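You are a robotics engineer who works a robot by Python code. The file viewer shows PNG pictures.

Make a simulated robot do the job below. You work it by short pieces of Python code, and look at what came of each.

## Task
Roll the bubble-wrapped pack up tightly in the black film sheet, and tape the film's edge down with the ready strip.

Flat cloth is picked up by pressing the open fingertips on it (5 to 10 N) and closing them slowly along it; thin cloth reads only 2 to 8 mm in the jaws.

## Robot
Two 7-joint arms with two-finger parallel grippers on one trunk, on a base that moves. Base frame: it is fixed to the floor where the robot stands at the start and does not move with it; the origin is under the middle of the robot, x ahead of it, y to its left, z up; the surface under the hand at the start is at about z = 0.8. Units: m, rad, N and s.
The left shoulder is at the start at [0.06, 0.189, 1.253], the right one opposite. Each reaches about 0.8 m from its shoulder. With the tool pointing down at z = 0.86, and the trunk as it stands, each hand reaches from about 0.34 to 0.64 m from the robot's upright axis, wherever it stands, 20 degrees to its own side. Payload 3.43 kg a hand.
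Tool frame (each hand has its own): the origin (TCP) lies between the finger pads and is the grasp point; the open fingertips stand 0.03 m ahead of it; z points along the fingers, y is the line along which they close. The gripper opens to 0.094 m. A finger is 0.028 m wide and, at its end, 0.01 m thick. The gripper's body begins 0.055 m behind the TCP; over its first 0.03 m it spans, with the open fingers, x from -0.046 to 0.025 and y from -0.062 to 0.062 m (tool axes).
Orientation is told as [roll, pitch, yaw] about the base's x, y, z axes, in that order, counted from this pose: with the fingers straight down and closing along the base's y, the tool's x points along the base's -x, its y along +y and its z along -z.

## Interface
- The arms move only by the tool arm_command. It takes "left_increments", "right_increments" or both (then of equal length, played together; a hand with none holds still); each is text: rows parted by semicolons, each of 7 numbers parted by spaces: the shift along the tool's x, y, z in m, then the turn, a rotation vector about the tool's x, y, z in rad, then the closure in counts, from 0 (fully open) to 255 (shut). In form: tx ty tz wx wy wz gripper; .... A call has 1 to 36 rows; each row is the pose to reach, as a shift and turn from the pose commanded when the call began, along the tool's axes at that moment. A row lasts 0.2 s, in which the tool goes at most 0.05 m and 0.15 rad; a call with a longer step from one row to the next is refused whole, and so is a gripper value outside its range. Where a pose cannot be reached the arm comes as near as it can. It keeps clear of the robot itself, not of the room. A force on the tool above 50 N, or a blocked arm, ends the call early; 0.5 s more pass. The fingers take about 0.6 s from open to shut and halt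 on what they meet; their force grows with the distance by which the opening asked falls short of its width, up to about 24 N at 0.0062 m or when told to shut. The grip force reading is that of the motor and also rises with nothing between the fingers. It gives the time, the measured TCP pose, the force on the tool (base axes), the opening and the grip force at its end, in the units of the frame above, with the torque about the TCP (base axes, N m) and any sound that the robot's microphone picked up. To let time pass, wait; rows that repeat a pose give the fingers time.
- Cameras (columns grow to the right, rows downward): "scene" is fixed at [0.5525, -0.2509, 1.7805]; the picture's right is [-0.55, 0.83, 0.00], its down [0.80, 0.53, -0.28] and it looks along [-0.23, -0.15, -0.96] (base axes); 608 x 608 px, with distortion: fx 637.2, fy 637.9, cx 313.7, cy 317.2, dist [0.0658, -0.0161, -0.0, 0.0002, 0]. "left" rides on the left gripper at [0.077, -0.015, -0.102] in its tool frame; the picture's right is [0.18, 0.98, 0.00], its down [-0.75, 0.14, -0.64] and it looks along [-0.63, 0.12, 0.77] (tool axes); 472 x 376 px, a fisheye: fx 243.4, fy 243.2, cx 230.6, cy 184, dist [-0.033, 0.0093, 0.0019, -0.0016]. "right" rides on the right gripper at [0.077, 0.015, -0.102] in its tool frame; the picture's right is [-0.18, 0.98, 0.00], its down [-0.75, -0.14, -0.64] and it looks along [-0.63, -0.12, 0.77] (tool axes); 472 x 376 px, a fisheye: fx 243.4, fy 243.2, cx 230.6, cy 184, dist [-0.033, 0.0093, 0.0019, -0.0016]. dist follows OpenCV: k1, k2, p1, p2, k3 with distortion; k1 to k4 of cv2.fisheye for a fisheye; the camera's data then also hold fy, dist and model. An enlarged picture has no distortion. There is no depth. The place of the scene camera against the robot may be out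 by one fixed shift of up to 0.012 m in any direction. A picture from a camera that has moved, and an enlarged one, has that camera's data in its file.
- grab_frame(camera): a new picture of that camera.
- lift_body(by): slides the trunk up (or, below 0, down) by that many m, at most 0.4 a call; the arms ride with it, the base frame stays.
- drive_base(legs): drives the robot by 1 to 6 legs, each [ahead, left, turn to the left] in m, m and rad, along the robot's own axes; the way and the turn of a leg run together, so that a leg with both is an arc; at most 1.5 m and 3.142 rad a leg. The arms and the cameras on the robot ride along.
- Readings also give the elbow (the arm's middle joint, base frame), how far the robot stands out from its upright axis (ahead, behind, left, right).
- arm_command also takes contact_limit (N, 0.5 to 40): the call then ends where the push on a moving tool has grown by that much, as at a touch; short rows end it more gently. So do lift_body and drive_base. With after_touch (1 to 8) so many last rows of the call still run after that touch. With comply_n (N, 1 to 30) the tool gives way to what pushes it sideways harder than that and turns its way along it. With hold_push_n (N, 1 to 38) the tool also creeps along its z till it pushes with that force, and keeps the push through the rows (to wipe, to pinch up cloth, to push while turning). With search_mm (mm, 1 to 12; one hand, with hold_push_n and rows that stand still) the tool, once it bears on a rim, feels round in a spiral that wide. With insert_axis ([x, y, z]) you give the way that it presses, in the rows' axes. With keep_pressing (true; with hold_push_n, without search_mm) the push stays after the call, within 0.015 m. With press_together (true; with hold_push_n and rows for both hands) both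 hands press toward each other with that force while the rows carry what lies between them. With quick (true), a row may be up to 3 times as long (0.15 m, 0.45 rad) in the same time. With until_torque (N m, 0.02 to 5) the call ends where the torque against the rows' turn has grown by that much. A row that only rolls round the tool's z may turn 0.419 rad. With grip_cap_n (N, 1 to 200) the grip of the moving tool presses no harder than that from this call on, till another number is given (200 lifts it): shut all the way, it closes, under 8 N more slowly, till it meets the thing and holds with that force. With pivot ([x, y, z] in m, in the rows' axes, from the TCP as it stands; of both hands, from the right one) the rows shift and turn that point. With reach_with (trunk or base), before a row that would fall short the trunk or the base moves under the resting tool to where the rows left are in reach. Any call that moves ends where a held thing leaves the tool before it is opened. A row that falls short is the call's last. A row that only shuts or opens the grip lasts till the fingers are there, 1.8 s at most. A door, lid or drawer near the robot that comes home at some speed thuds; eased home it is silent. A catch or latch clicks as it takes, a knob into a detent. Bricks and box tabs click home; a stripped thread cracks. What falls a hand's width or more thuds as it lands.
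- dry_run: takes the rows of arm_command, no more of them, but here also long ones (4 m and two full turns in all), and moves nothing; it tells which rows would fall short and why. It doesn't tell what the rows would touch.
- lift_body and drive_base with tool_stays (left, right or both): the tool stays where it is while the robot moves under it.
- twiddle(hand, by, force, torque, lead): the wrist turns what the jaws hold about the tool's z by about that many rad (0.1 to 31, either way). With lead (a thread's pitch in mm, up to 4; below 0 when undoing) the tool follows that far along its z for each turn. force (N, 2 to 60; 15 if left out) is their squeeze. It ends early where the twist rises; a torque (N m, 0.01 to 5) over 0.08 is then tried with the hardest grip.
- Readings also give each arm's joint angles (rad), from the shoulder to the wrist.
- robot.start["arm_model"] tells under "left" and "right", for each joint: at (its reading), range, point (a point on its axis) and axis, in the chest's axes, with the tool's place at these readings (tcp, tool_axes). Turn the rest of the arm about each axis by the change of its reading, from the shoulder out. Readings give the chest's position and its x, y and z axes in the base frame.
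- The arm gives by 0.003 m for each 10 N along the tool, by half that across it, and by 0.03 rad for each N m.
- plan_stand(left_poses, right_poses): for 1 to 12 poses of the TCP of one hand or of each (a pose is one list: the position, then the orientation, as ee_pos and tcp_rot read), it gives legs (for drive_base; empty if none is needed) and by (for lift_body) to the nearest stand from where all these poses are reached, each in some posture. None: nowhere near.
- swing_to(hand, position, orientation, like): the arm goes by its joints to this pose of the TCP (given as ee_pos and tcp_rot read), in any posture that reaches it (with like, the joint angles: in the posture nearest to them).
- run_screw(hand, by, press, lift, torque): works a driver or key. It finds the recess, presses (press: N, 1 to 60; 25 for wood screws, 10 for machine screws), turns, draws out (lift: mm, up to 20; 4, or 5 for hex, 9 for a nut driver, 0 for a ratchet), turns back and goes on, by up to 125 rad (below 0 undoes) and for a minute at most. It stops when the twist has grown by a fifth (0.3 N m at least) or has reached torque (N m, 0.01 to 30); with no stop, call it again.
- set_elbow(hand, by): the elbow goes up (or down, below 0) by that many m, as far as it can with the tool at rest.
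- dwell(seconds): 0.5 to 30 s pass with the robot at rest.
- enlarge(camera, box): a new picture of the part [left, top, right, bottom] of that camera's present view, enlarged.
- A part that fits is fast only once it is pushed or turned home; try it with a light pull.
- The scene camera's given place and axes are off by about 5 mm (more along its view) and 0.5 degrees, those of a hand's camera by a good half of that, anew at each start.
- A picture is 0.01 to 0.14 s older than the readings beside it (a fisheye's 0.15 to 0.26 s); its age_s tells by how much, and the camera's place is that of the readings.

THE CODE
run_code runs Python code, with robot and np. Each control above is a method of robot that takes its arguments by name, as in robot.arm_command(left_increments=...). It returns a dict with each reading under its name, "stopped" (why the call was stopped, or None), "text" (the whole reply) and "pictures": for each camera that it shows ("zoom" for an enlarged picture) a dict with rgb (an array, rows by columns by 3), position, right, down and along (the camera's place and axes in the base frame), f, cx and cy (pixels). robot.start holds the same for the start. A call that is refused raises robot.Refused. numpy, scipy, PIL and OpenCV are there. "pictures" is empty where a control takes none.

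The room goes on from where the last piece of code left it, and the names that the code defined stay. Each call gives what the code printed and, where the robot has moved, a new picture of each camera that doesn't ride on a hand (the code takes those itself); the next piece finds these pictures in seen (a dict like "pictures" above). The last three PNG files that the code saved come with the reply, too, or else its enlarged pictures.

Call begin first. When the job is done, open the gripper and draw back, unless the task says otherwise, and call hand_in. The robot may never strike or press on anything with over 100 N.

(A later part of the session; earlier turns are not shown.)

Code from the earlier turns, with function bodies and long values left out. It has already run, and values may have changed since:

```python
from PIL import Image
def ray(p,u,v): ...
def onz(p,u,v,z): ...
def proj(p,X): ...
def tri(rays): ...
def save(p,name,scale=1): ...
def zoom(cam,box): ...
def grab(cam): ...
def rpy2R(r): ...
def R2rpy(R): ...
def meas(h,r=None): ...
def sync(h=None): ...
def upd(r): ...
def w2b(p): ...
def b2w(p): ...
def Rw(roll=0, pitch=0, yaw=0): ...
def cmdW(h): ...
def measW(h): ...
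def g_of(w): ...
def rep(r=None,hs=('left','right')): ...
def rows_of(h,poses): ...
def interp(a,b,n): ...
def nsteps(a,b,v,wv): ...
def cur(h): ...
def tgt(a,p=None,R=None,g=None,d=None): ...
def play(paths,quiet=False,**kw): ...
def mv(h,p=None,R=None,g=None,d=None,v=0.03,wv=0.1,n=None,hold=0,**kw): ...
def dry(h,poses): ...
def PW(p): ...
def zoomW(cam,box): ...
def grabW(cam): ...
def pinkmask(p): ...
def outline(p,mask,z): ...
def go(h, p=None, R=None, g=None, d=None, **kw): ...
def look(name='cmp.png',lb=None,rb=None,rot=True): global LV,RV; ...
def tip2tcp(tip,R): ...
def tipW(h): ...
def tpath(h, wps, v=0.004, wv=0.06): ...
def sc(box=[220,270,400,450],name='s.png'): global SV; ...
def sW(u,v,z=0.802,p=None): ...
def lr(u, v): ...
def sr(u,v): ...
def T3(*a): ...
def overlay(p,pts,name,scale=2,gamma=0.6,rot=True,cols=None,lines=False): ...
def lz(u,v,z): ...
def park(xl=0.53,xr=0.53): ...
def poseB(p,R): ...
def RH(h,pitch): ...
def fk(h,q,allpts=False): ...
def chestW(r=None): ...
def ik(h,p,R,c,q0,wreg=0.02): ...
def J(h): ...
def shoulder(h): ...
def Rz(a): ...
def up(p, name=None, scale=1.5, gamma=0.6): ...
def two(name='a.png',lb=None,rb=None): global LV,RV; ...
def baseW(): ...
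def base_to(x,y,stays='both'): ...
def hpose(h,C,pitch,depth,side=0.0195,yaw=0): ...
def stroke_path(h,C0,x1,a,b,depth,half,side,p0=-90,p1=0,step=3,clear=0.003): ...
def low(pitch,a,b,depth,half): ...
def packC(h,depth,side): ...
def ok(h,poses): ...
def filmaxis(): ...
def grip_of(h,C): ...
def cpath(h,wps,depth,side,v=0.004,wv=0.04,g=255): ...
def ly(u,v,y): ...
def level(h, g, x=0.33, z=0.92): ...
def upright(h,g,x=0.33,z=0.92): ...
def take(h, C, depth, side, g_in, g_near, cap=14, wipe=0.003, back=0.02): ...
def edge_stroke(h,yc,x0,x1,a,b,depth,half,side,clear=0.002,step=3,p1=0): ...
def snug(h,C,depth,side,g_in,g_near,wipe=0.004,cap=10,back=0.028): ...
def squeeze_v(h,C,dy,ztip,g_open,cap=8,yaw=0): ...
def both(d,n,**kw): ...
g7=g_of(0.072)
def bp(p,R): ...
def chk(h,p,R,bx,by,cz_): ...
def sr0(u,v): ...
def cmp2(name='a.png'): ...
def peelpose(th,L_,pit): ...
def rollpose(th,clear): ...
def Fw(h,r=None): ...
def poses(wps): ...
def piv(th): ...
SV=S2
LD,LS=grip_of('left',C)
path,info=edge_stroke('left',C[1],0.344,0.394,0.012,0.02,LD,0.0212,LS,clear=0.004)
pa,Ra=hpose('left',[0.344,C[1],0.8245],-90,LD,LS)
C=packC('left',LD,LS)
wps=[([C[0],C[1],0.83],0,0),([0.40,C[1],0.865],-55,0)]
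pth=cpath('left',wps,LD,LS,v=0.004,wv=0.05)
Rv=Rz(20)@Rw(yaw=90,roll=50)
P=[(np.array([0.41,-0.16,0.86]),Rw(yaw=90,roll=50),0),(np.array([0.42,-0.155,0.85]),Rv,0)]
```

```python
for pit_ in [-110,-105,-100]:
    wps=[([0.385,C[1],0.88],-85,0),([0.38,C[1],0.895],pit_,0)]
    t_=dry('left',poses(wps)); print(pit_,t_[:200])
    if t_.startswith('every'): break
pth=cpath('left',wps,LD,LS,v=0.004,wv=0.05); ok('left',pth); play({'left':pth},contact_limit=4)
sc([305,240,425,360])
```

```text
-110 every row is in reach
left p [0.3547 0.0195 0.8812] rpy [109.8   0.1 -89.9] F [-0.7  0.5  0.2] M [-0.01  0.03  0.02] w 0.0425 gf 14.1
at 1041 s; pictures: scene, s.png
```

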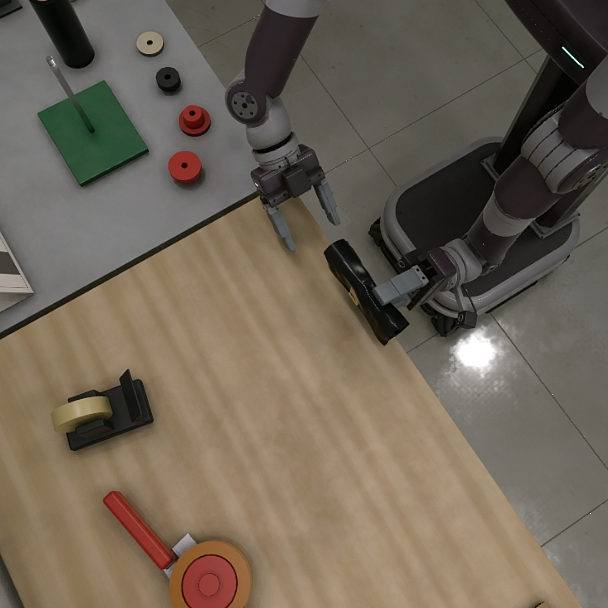

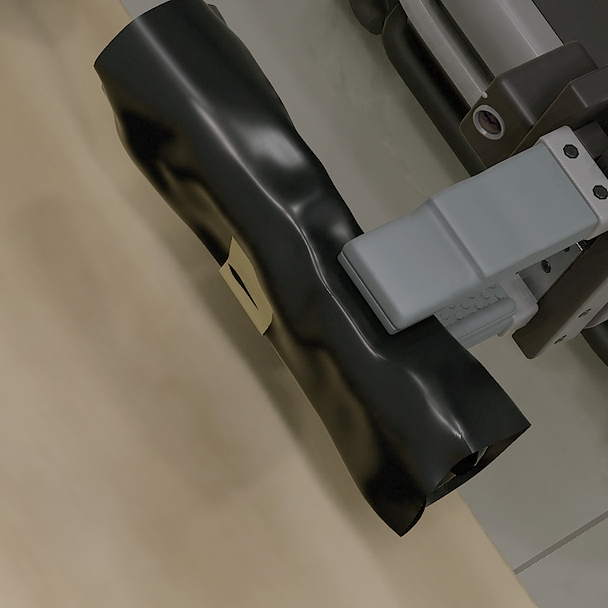

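```python
wps=[([0.385,C[1],0.88],-85,0),([0.40,C[1],0.86],-50,0),([0.40,C[1],0.825],0,0)]
pth=cpath('left',wps,LD,LS,v=0.005,wv=0.07); ok('left',pth); play({'left':pth},contact_limit=4); print(J('left'))
go('right',p=[0.38,-0.17,0.88],R=Rw(yaw=90,roll=30),g=g7)
base_to(-0.06,-0.06); rep(); print(J('left'),J('right'))
sync('left')
pth=cpath('left',[([0.46,0.0,0.823],0,0),([0.46,0.0,0.817],0,0)],LD,LS,v=0.004); ok('left',pth); play({'left':pth},contact_limit=3)
sync('left'); mv('left',d=[0,0,-0.006],v=0.001,contact_limit=2.5); print(packC('left',LD,LS))
P=[(np.array([0.455,-0.16,0.865]),Rw(yaw=90,roll=42),g7)]; ok('right',P); go('right',p=P[0][0],R=P[0][1])
two('a.png',[130,50,340,260],[160,50,330,220])
```

```text
left p [0.4009 0.0178 0.8482] rpy [ -0.2  -0.1 -90. ] F [-0.2  0.7 -0.5] M [0. 0. 0.] w 0.0424 gf 14.3
[ 0.     1.192  0.297  1.007  0.     0.646 -1.573]
right p [ 0.3804 -0.1701  0.8805] rpy [ -0.  -30.   89.8] F [-0.  -0.1  1. ] M [-0.02  0.05  0.02] w 0.0723 gf 0.0
base (array([-0.0572, -0.0578]), np.float64(0.0036056667386107355)) chest z 1.2126
left p [0.3991 0.0176 0.8481] rpy [ -0.1  -0.1 -90. ] F [-0.3  0.2 -0.4] M [ 0.04 -0.   -0.01] w 0.0424 gf 13.7
right p [ 0.378  -0.1691  0.8802] rpy [  0.  -30.   90.2] F [ 0.3 -0.2 -0.4] M [-0.01 -0.   -0.01] w 0.0723 gf 0.0
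[-0.269  0.918  0.515  1.363  0.     0.344 -1.304] [ 0.059  0.731  0.77   1.353  1.072  0.604 -2.625]
left p [0.4609 0.0228 0.8448] rpy [ -0.1  -0.1 -90. ] F [0.6 0.1 0.2] M [ 0.01  0.   -0.02] w 0.0424 gf 14.0

left p [0.462  0.0204 0.8402] rpy [ -0.2  -0.1 -90. ] F [-0.9  0.3  1.3] M [-0.02 -0.01 -0.01] w 0.0424 gf 14.0
STOPPED stopped in row 6 (left hand): the force on the tool changed by as much as was asked; the commanded pose now lies on the row's line, as far along as the tool got
[ 0.4619 -0.0006  0.8132]
right p [ 0.4564 -0.1602  0.8646] rpy [  0.2 -42.   90. ] F [-0.9  0.3 -0.1] M [-0.   -0.01 -0.02] w 0.0723 gf 0.0
at 1061 s; pictures: scene, a.png
```

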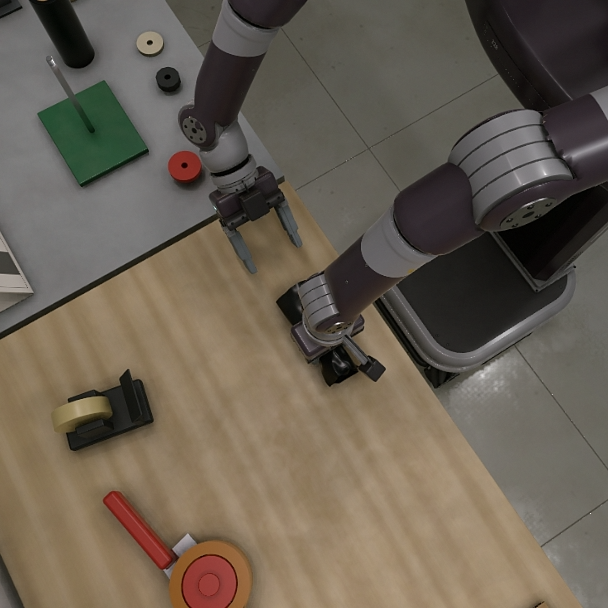

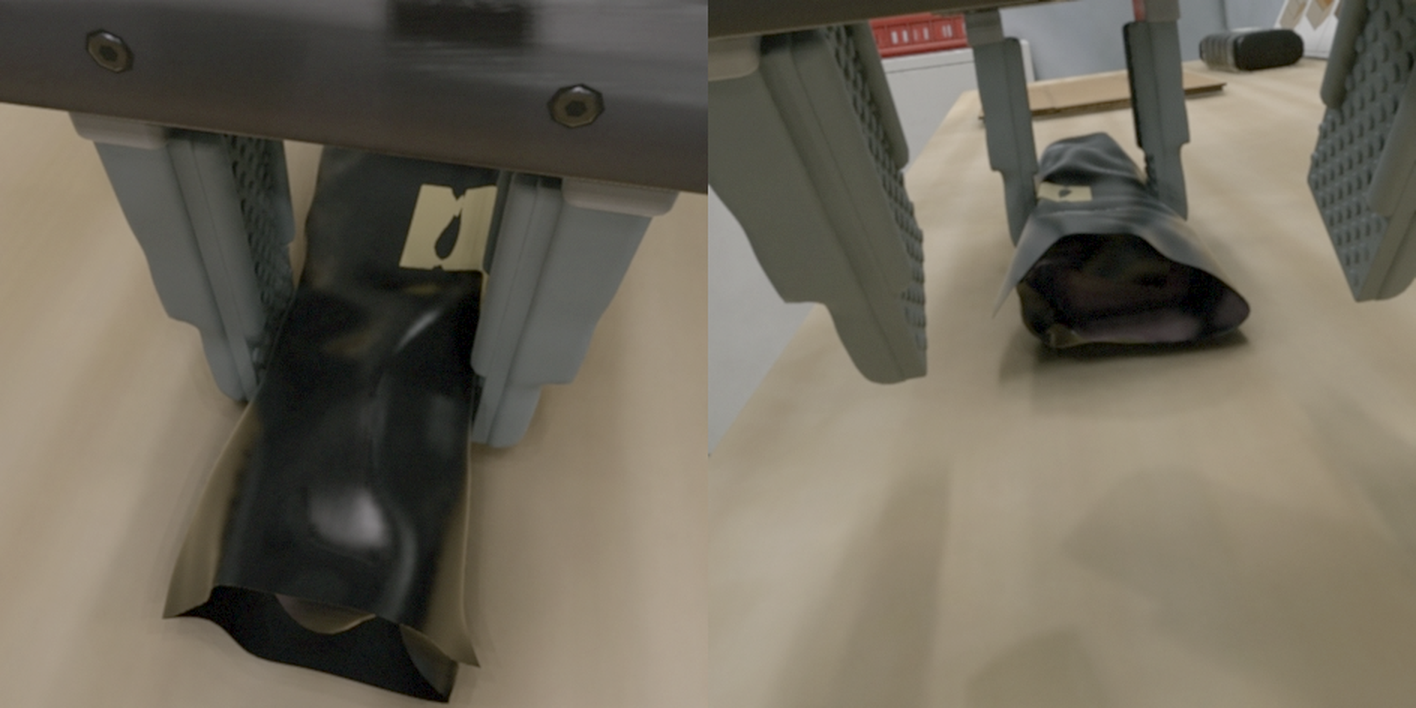

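```python
mv('left',g=g_of(0.050),n=6,hold=2,quiet=True)
mv('left',g=g7,n=5,hold=1)
sync('left'); mv('left',d=[0,0,0.06],v=0.006)
P=[(np.array([0.455,0.16,0.90]),RH('left',0),g7),(np.array([0.455,0.16,0.865]),Rw(yaw=-90,roll=-42),g7)]; ok('left',P)
for q_ in P: go('left',p=q_[0],R=q_[1],v=0.02)
two('a.png',[160,60,310,210],[170,60,320,210]); sc([255,265,385,395])
```

```text
left p [0.4616 0.0208 0.8404] rpy [ -0.1  -0.1 -90.1] F [0.1 0.4 0.1] M [0.02 0.01 0.02] w 0.0714 gf 0.0
left p [0.461  0.0217 0.9   ] rpy [ -0.1  -0.1 -90.1] F [-0.2 -0.1  0. ] M [ 0.01 -0.03  0.01] w 0.0714 gf 0.1
left p [0.4553 0.1606 0.8994] rpy [  0.2   0.2 -90.1] F [ 0.3 -0.1  0.4] M [ 0.01 -0.02 -0.01] w 0.0714 gf 0.0
left p [0.4533 0.1574 0.8664] rpy [  0.3 -39.8 -90. ] F [ 0.5 -0.8  0.1] M [-0.01 -0.02 -0.02] w 0.0714 gf 0.0
at 1073 s; pictures: scene, a.png, s.png
```

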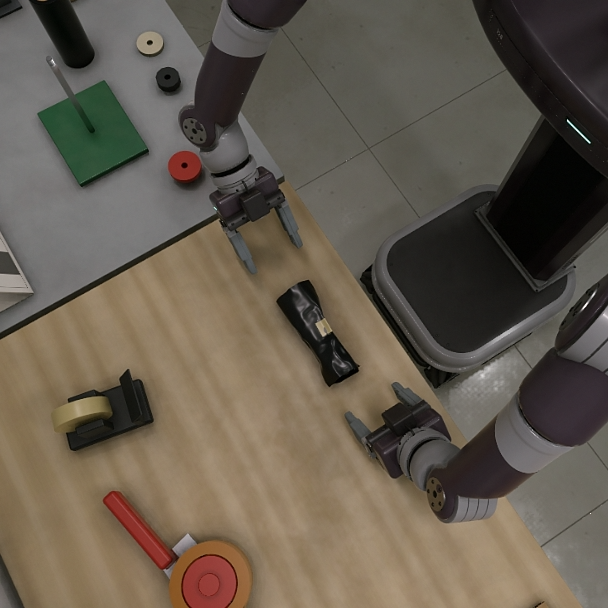

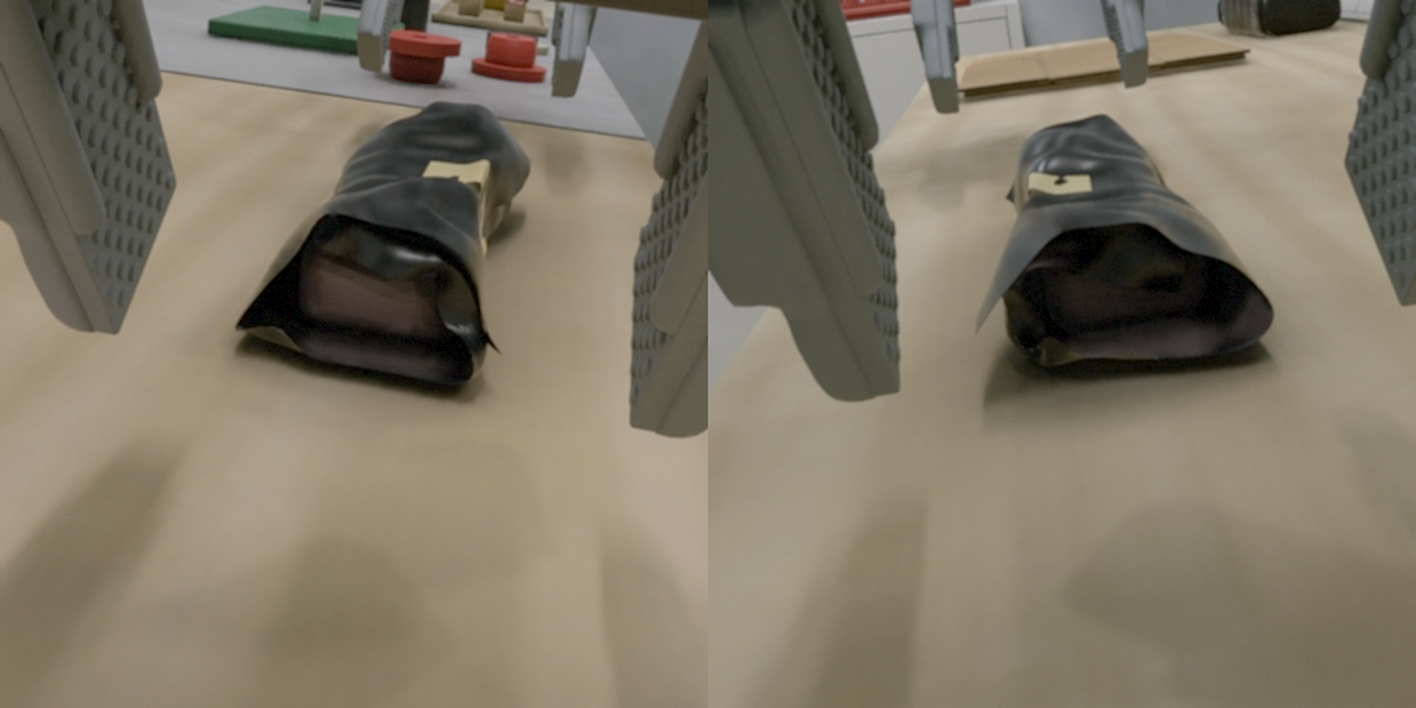

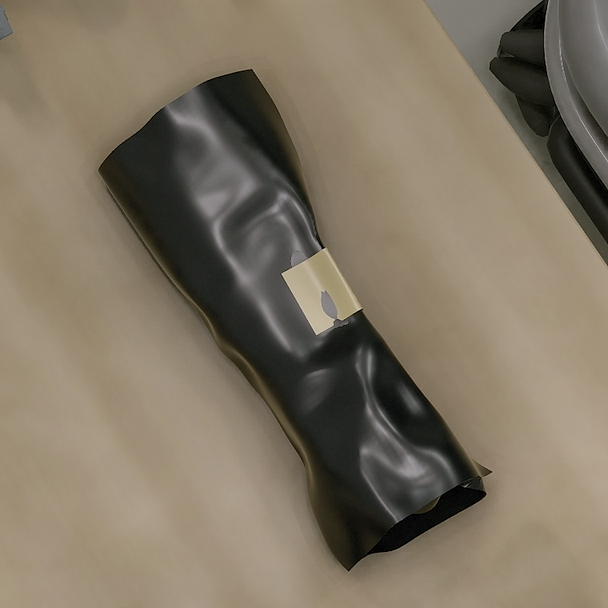

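```python
S_a=SV
Rv=Rz(50)@Rw(yaw=-90,roll=-38)
P=[(np.array([0.40,0.14,0.875]),Rw(yaw=-90,roll=-38),0),(np.array([0.375,0.07,0.868]),Rv,0)]
print(dry('left',P)[:300])
ok('left',P)
for q_ in P: go('left',p=q_[0],R=q_[1],g=0,v=0.015)
LV=zoomW('left',[165,60,315,210])
upd(robot.dwell(seconds=30))
RV=zoomW('left',[165,60,315,210]); cmp2(); sc([255,265,385,395])
d_=np.abs(SV['rgb'].astype(int)-S_a['rgb'].astype(int)).max(2); print((d_>40).sum())
```

```text
every row is in reach
left p [0.4008 0.1405 0.8736] rpy [  0.1 -38.2 -90.3] F [-0.1  0.2 -0.6] M [0.01 0.02 0.01] w 0.0934 gf 0.0
left p [0.3773 0.0709 0.8678] rpy [  0.4 -37.9 -40.2] F [ 0.3 -0.5  0.3] M [-0.03 -0.    0.01] w 0.0934 gf 0.0
5269
at 1108 s; pictures: scene, a.png, s.png
```

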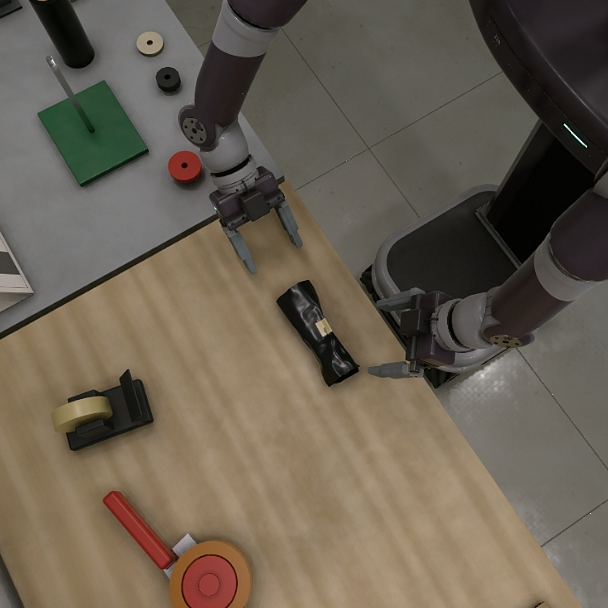

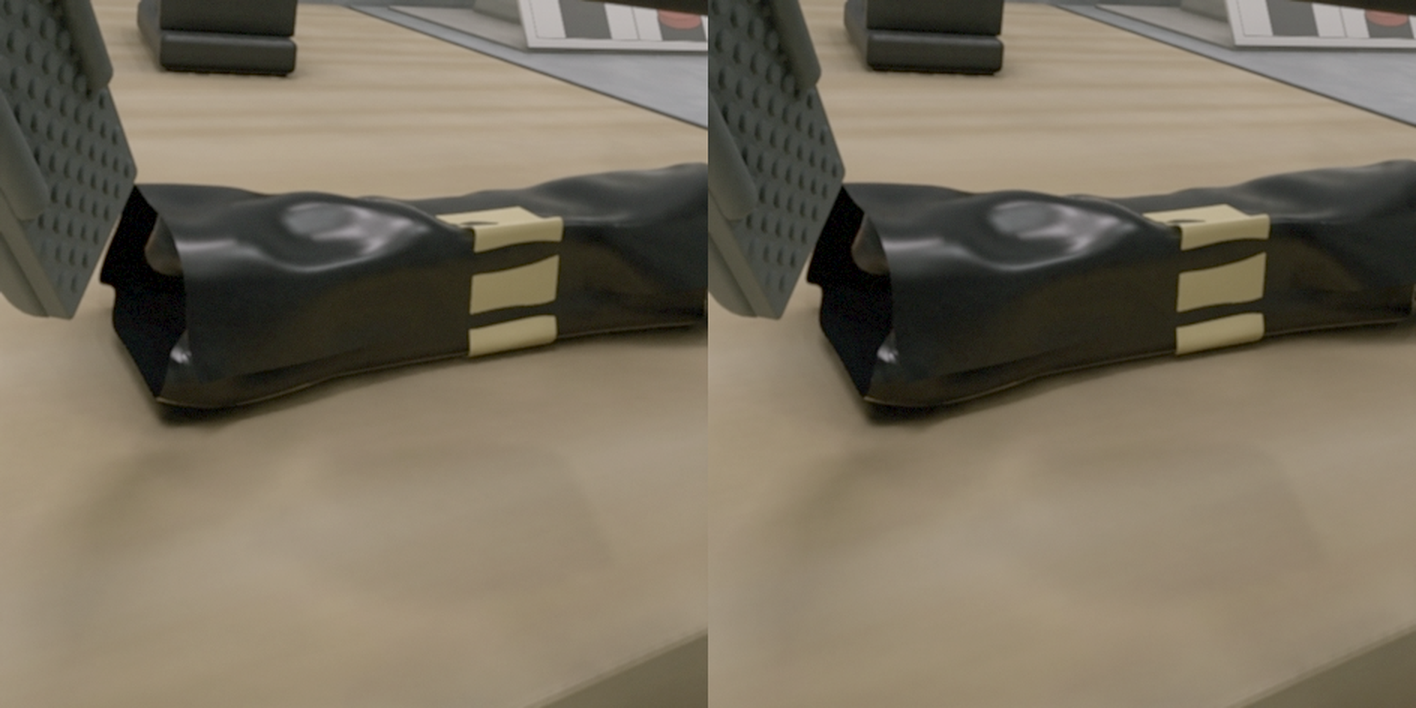

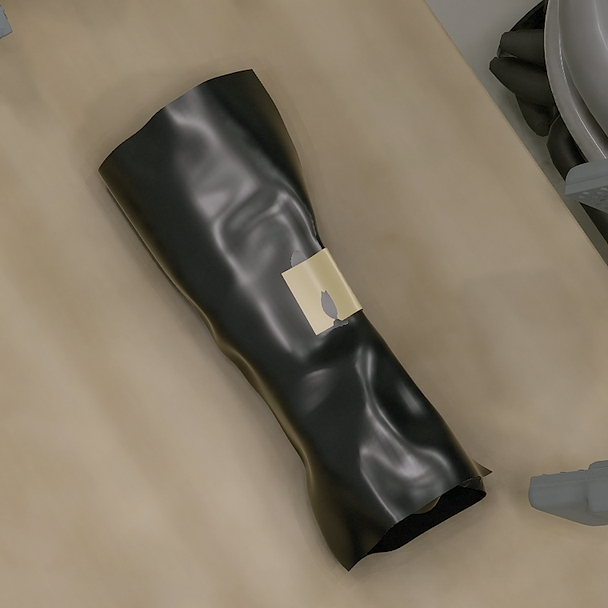

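```python
im=SV['rgb'].astype(float); m=(im[...,0]-im[...,2]<14)|(im.mean(2)<45)
m[:, 500:]=False; m[:60]=False; m[:120,400:]=False
import scipy.ndimage as ndi
m=ndi.binary_fill_holes(ndi.binary_closing(ndi.binary_opening(m,iterations=2),iterations=3))
lab,n_=ndi.label(m); m=lab==lab[300,270]
vv,uu=np.nonzero(m[::2,::2]); Pw=np.array([sW(2*u_,2*v_,0.815) for u_,v_ in zip(uu,vv)])
print('y range',Pw[:,1].min(),Pw[:,1].max())
for y_ in np.arange(-0.08,0.081,0.02):
    s_=Pw[np.abs(Pw[:,1]-y_)<0.0015]
    if len(s_): print(round(y_,3),round(s_[:,0].min(),4),round(s_[:,0].max(),4),round(np.ptp(s_[:,0]),4))
P=[(np.array([0.40,0.14,0.875]),Rw(yaw=-90,roll=-38),0),(np.array([0.445,0.135,0.853]),Rw(yaw=-90,roll=-38),0)]; ok('left',P)
for q_ in P: go('left',p=q_[0],R=q_[1],g=0,v=0.015)
P=[(np.array([0.458,-0.14,0.853]),Rw(yaw=90,roll=42),0)]; ok('right',P); go('right',p=P[0][0],R=P[0][1],g=0,v=0.01)
LV=zoomW('left',[170,80,290,200]); RV=zoomW('right',[185,80,305,200])
im=np.hstack([up(LV)[::-1,::-1],up(RV)[::-1,::-1]]); im=(255*(im/255.)**0.6).astype(np.uint8); Image.fromarray(im).resize((1416,708),Image.LANCZOS).save('a.png')
print(LV['position'],RV['position'])
```

```text
y range -0.08945073620479307 0.08265774169621845
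-0.08 0.4241 0.4876 0.0635
-0.06 0.4256 0.4873 0.0617
-0.04 0.4308 0.4865 0.0557
-0.02 0.4368 0.486 0.0492
0.0 0.445 0.4845 0.0395
0.02 0.4375 0.4805 0.0429
0.04 0.4364 0.4823 0.0459
0.06 0.4354 0.4893 0.0539
0.08 0.4364 0.4892 0.0528
left p [0.3995 0.1392 0.8747] rpy [  0.1 -38.3 -90.3] F [ 0.6 -0.8 -0.2] M [-0.01  0.02  0.  ] w 0.0934 gf 0.1
left p [0.4455 0.1351 0.8526] rpy [  0.2 -38.  -90. ] F [-0.5 -0.9  0.2] M [-0.04  0.01  0.  ] w 0.0934 gf 0.1
right p [ 0.4579 -0.1393  0.8526] rpy [  0.2 -42.3  90.1] F [0.4 0.2 0.1] M [ 0.01 -0.02  0.01] w 0.0939 gf 0.1
[0.4295 0.2603 0.8851] [ 0.4441 -0.2673  0.8752]
at 1114 s; pictures: scene, a.png
```

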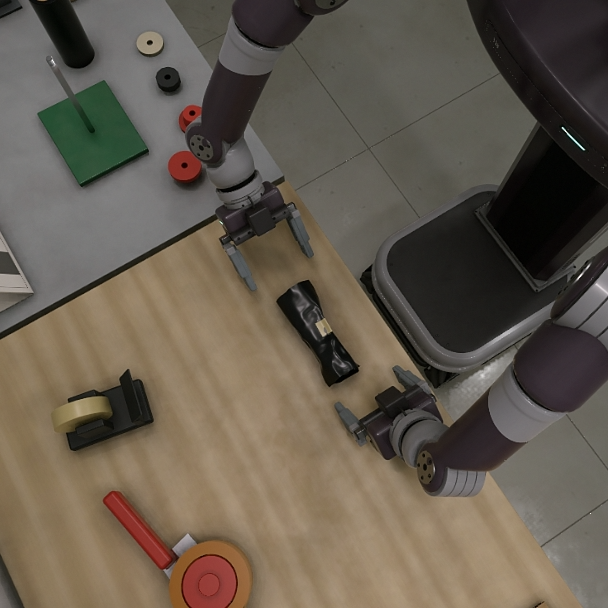

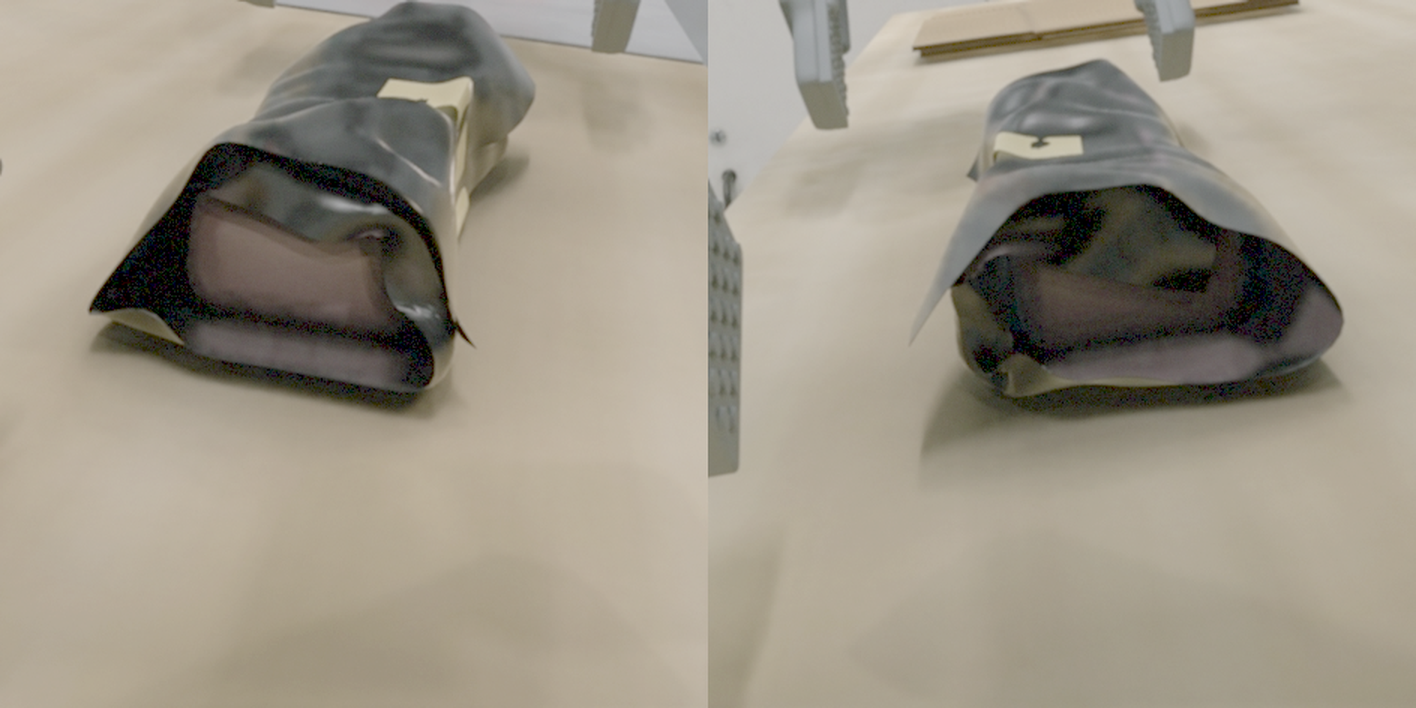

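```python
Rl=[(950,290),(962,350),(1000,393),(1060,388),(1160,386),(1270,376),(1325,355),(1343,318),(1320,280),(1285,243),(1225,232),(1150,187),(1080,190),(1030,203),(985,245),(950,290)]
Ll=[(90,311),(140,330),(185,348),(290,372),(410,393),(445,370),(455,325),(440,255),(410,200),(350,175),(290,165),(245,143),(210,152),(150,235),(90,311)]
for nm,L_,y_ in [('right',Rl,-0.085),('left',Ll,0.078)]:
    Q=np.array([ly(u_,v_,y_) for u_,v_ in L_]); print(nm,'girth',np.linalg.norm(np.diff(Q,axis=0),axis=1).sum(),'x',Q[:,0].min(),Q[:,0].max(),'z',Q[:,2].min(),Q[:,2].max())
print('pack girth',2*(0.04+0.024)-(8-2*np.pi)*0.005)
print('pack lower edge left', lz(290,325,0.803), 'right', lz(1130,340,0.803))
print([ly(u_,v_,0.055) for u_,v_ in [(188,250),(398,300)]],[ly(u_,v_,-0.058) for u_,v_ in [(1012,300),(1243,290)]])
```

```text
right girth 0.14436180315382033 x 0.4333200322735039 0.4899103787798164 z 0.8029198512178491 0.8353331910556808
left girth 0.1490121999443956 x 0.4328269552690003 0.4885709670043285 z 0.7995095570992341 0.8342833458314597
pack girth 0.11941592653589793
pack lower edge left [0.4588 0.0682 0.803 ] right [ 0.4598 -0.0589  0.803 ]
[array([0.4796, 0.055 , 0.8078]), array([0.4432, 0.055 , 0.8049])] [array([ 0.4415, -0.058 ,  0.8129]), array([ 0.48 , -0.058,  0.808])]
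at 1114 s; pictures: none, as the robot has not moved
```

```python
yt=(sW(281,273,0.828)[1]+sW(316,335,0.828)[1])/2; print(yt, sW(325,248,0.826), sW(364,310,0.826))
P=[(np.array([0.44,-0.19,0.90]),Rw(yaw=90,roll=30),0),(np.array([0.42,-0.22,0.96]),RH('right',0),0)]; ok('right',P)
for q_ in P: mv('right',p=q_[0],R=q_[1],v=0.02,quiet=True)
xr=0.4605
P=[(np.array([0.445,0.15,0.91]),Rw(yaw=-90,roll=-25),g7),(np.array([0.45,0.12,0.92]),RH('left',0),g7),(np.array([xr,yt,0.90]),RH('left',0),g7),(np.array([xr,yt,0.8355]),RH('left',0),g7)]; ok('left',P)
for q_ in P[:2]: mv('left',p=q_[0],R=q_[1],g=q_[2],v=0.02,quiet=True)
go('left',p=P[2][0],R=P[2][1],v=0.015)
mv('left',p=P[3][0],v=0.005,contact_limit=3)
LV=zoomW('left',[130,50,340,260]); RV=LV; cmp2(); print(J('left'))
```

```text
-0.002535768082918676 [ 0.4387 -0.0146  0.826 ] [0.4392 0.0103 0.826 ]
left p [ 0.4605 -0.0009  0.8998] rpy [ -0.2  -0.1 -90. ] F [ 0.1 -0.4 -0.3] M [ 0.02 -0.    0.  ] w 0.0717 gf 0.0
left p [ 0.4629 -0.0011  0.8339] rpy [ -0.1  -0.1 -90. ] F [ 0.1 -0.   0.4] M [-0.06  0.03  0.01] w 0.0717 gf 0.1
[-0.271  1.079  0.581  0.874  0.     0.607 -1.3  ]
at 1128 s; pictures: scene, a.png
```

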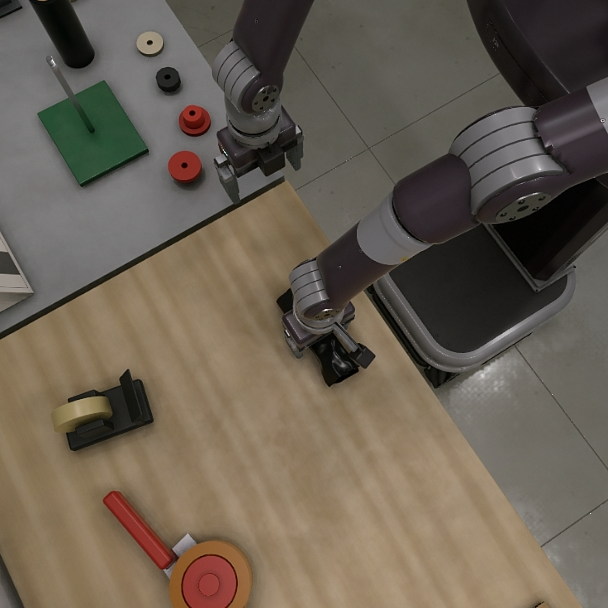

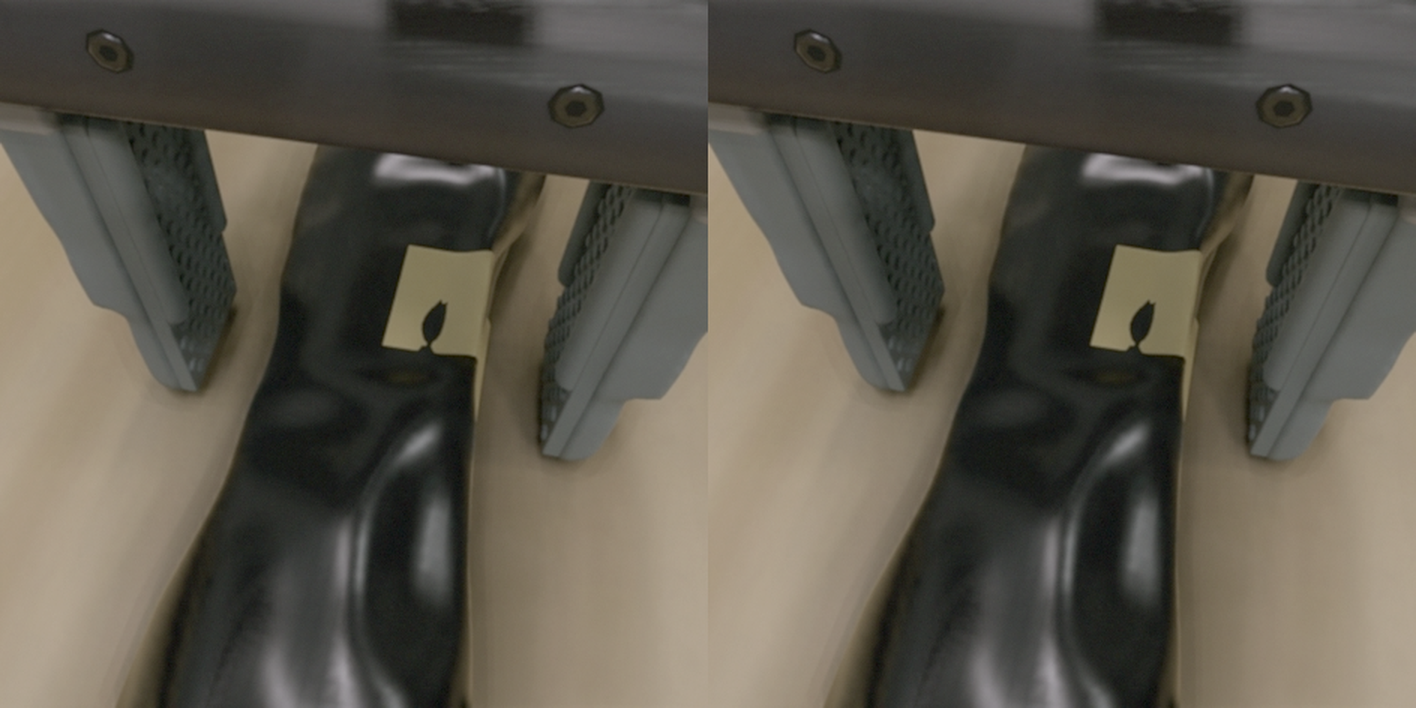

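```python
mv('left',d=[0,0,0.001],g=g_of(0.054),n=4,quiet=True)
mv('left',g=255,n=1,hold=6,grip_cap_n=4)
mv('left',g=255,n=1,hold=12,grip_cap_n=10)
LV=zoomW('left',[130,50,340,260])
mv('left',g=g_of(0.052),n=5,hold=2,quiet=True); mv('left',g=0,n=6,hold=1)
RV=zoomW('left',[130,50,340,260]); cmp2()
sync('left'); mv('left',d=[0,0,0.07],v=0.006,contact_limit=3)
P=[(np.array([0.42,0.14,0.92]),RH('left',0),0),(np.array([0.40,0.14,0.875]),Rw(yaw=-90,roll=-38),0),(np.array([0.375,0.06,0.868]),Rz(50)@Rw(yaw=-90,roll=-38),0)]; ok('left',P)
for q_ in P: mv('left',p=q_[0],R=q_[1],v=0.015,quiet=True)
LV=zoomW('left',[150,60,320,230]); Image.fromarray((255*(up(LV)[::-1,::-1]/255.)**0.7).astype(np.uint8)).resize((708,708),Image.LANCZOS).save('b.png'); sc([255,265,385,395])
```

```text
left p [ 0.4598 -0.0004  0.8351] rpy [ -0.3  -0.1 -89.9] F [-0.5  0.3  0.4] M [-0.03  0.05  0.01] w 0.0429 gf 4.0
left p [ 0.4598 -0.0004  0.8354] rpy [ -0.1   0.3 -90. ] F [ 0.1 -1.4  1. ] M [-0.04  0.01 -0.03] w 0.0426 gf 9.1
left p [ 0.4599 -0.0003  0.8347] rpy [ -0.1   0.2 -90.1] F [ 0.4 -0.1  1.1] M [-0.03 -0.03  0.  ] w 0.0939 gf 0.0
left p [0.4607 0.0011 0.9062] rpy [ -0.1   0.2 -90.1] F [ 0.2 -0.4  0. ] M [ 0.   -0.01 -0.03] w 0.0939 gf 0.1
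at 1148 s; pictures: scene, a.png, b.png, s.png
```

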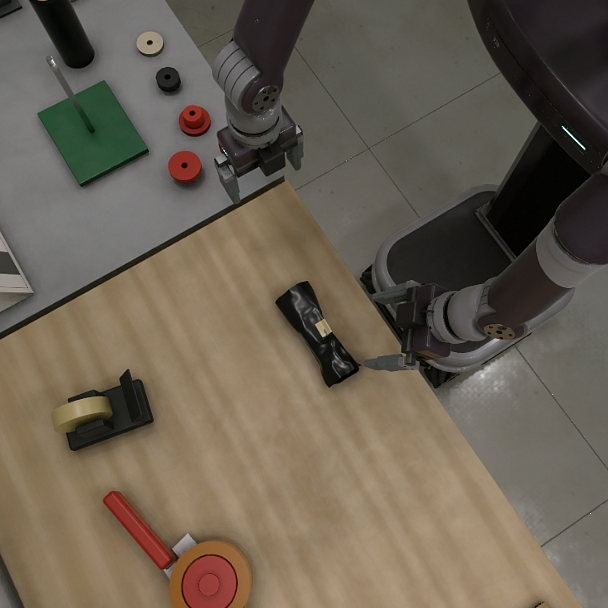

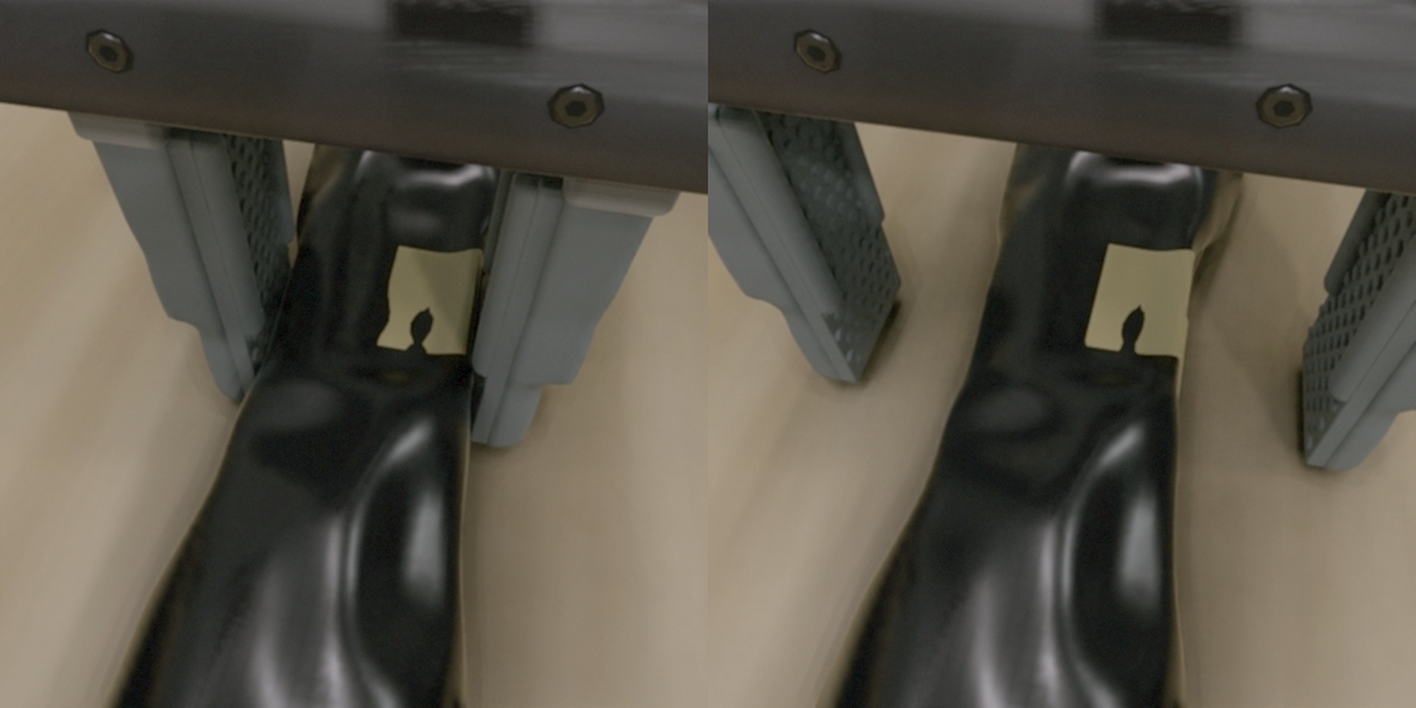

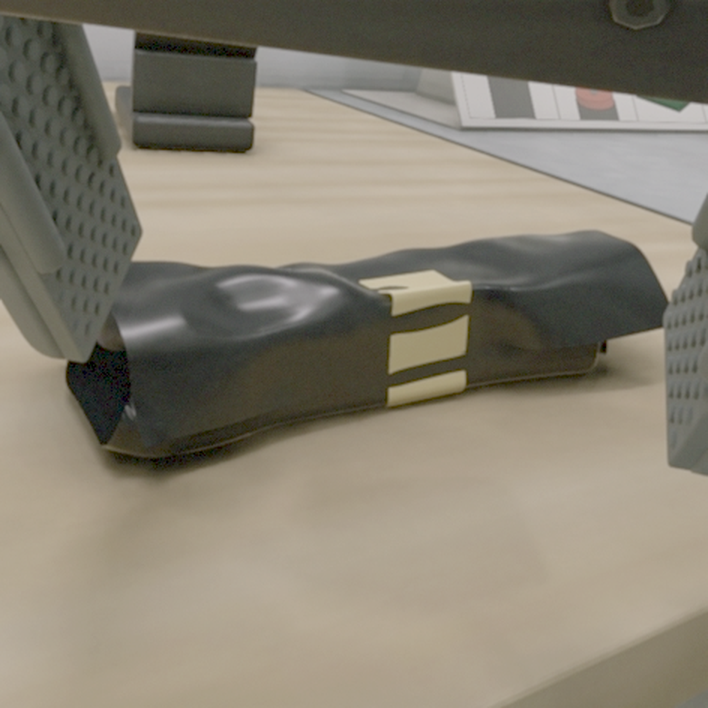

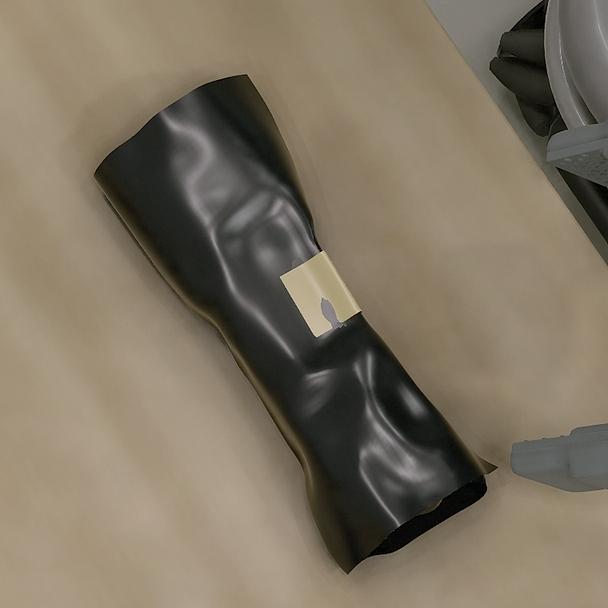

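```python
P=[(np.array([0.35,0.10,0.92]),Rz(50)@Rw(yaw=-90,roll=-38),0),(np.array([0.36,0.18,0.99]),RH('left',0),0)]; ok('left',P)
for q_ in P: mv('left',p=q_[0],R=q_[1],v=0.015,quiet=True)
P=[(np.array([0.36,-0.25,0.99]),RH('right',0),0)]; ok('right',P); mv('right',p=P[0][0],R=P[0][1],v=0.015,quiet=True)
sc([255,265,385,395],'s0.png'); S_b=SV
r_=upd(robot.dwell(seconds=20)); rep()
sc([255,265,385,395]); print('changed px',(np.abs(SV['rgb'].astype(int)-S_b['rgb'].astype(int)).max(2)>40).sum())
now=robot.grab_frame(camera='scene')['pictures']['scene']['rgb']
Image.fromarray(np.hstack([robot.start['pictures']['scene']['rgb'],now])).save('a.png')
```

```text
left p [0.3612 0.1795 0.9907] rpy [  0.3  -0.5 -89.6] F [-0.   0.5  0.7] M [ 0.04 -0.04  0.01] w 0.0939 gf 0.1
right p [ 0.3608 -0.252   0.9889] rpy [-0.1  0.  90.1] F [ 0.4 -0.2  0.4] M [0.01 0.   0.  ] w 0.0939 gf 0.0
changed px 0
at 1175 s; pictures: scene, s0.png, s.png, a.png
```

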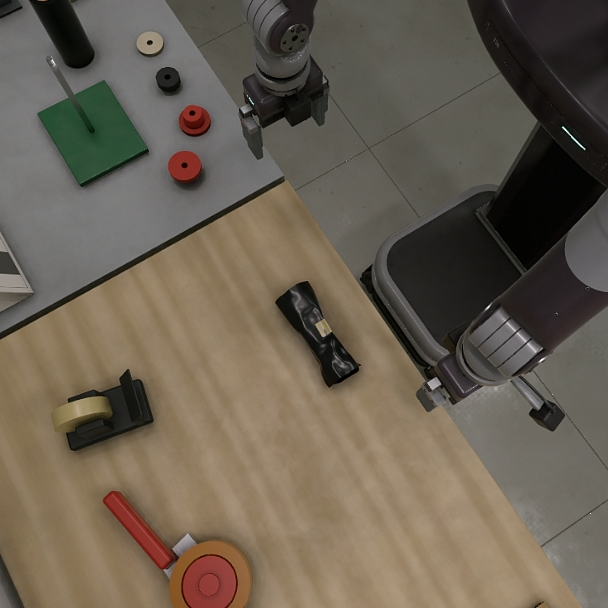

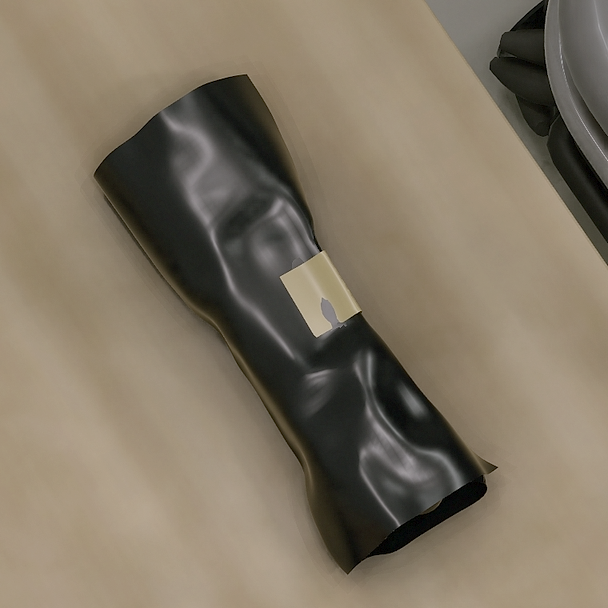

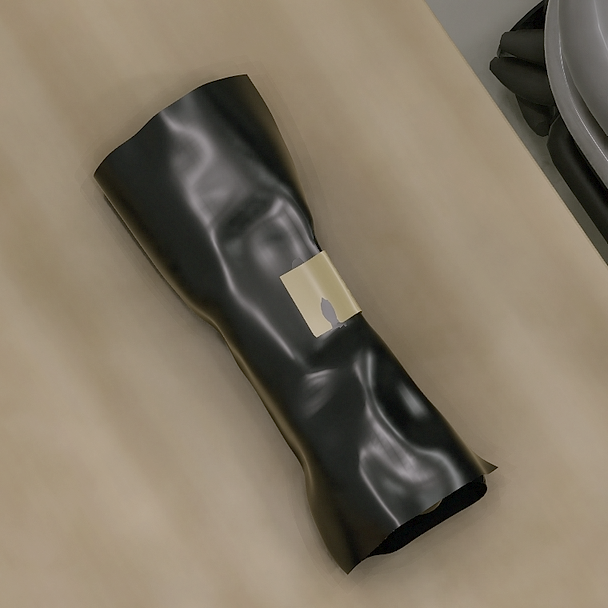

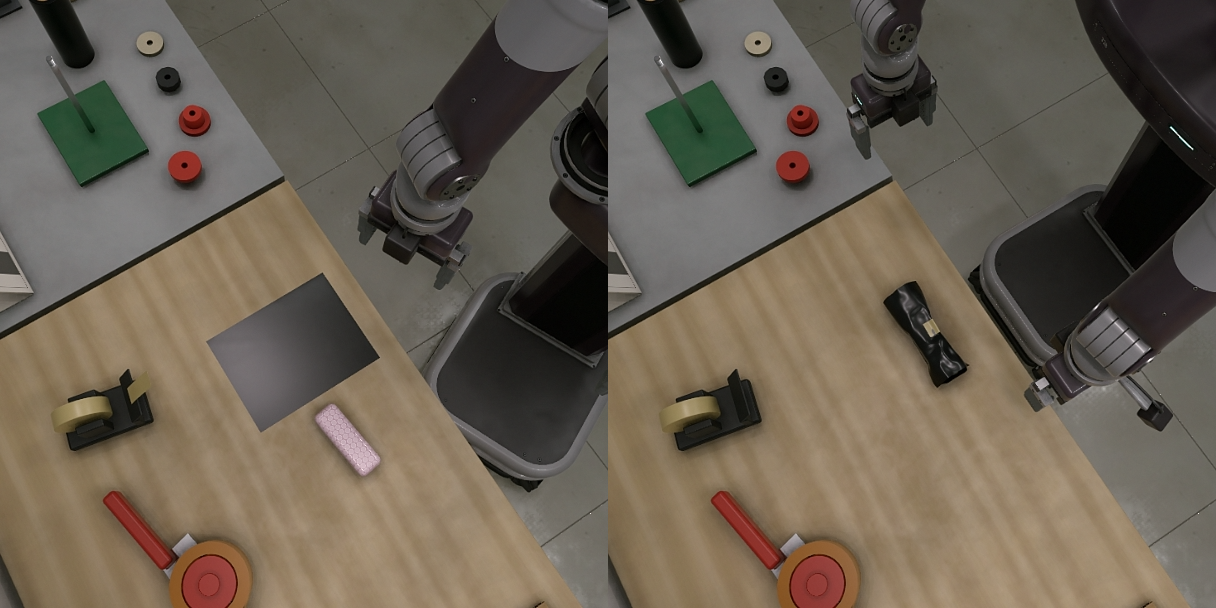

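Request:
hand_in()

```text
Handed in.
```

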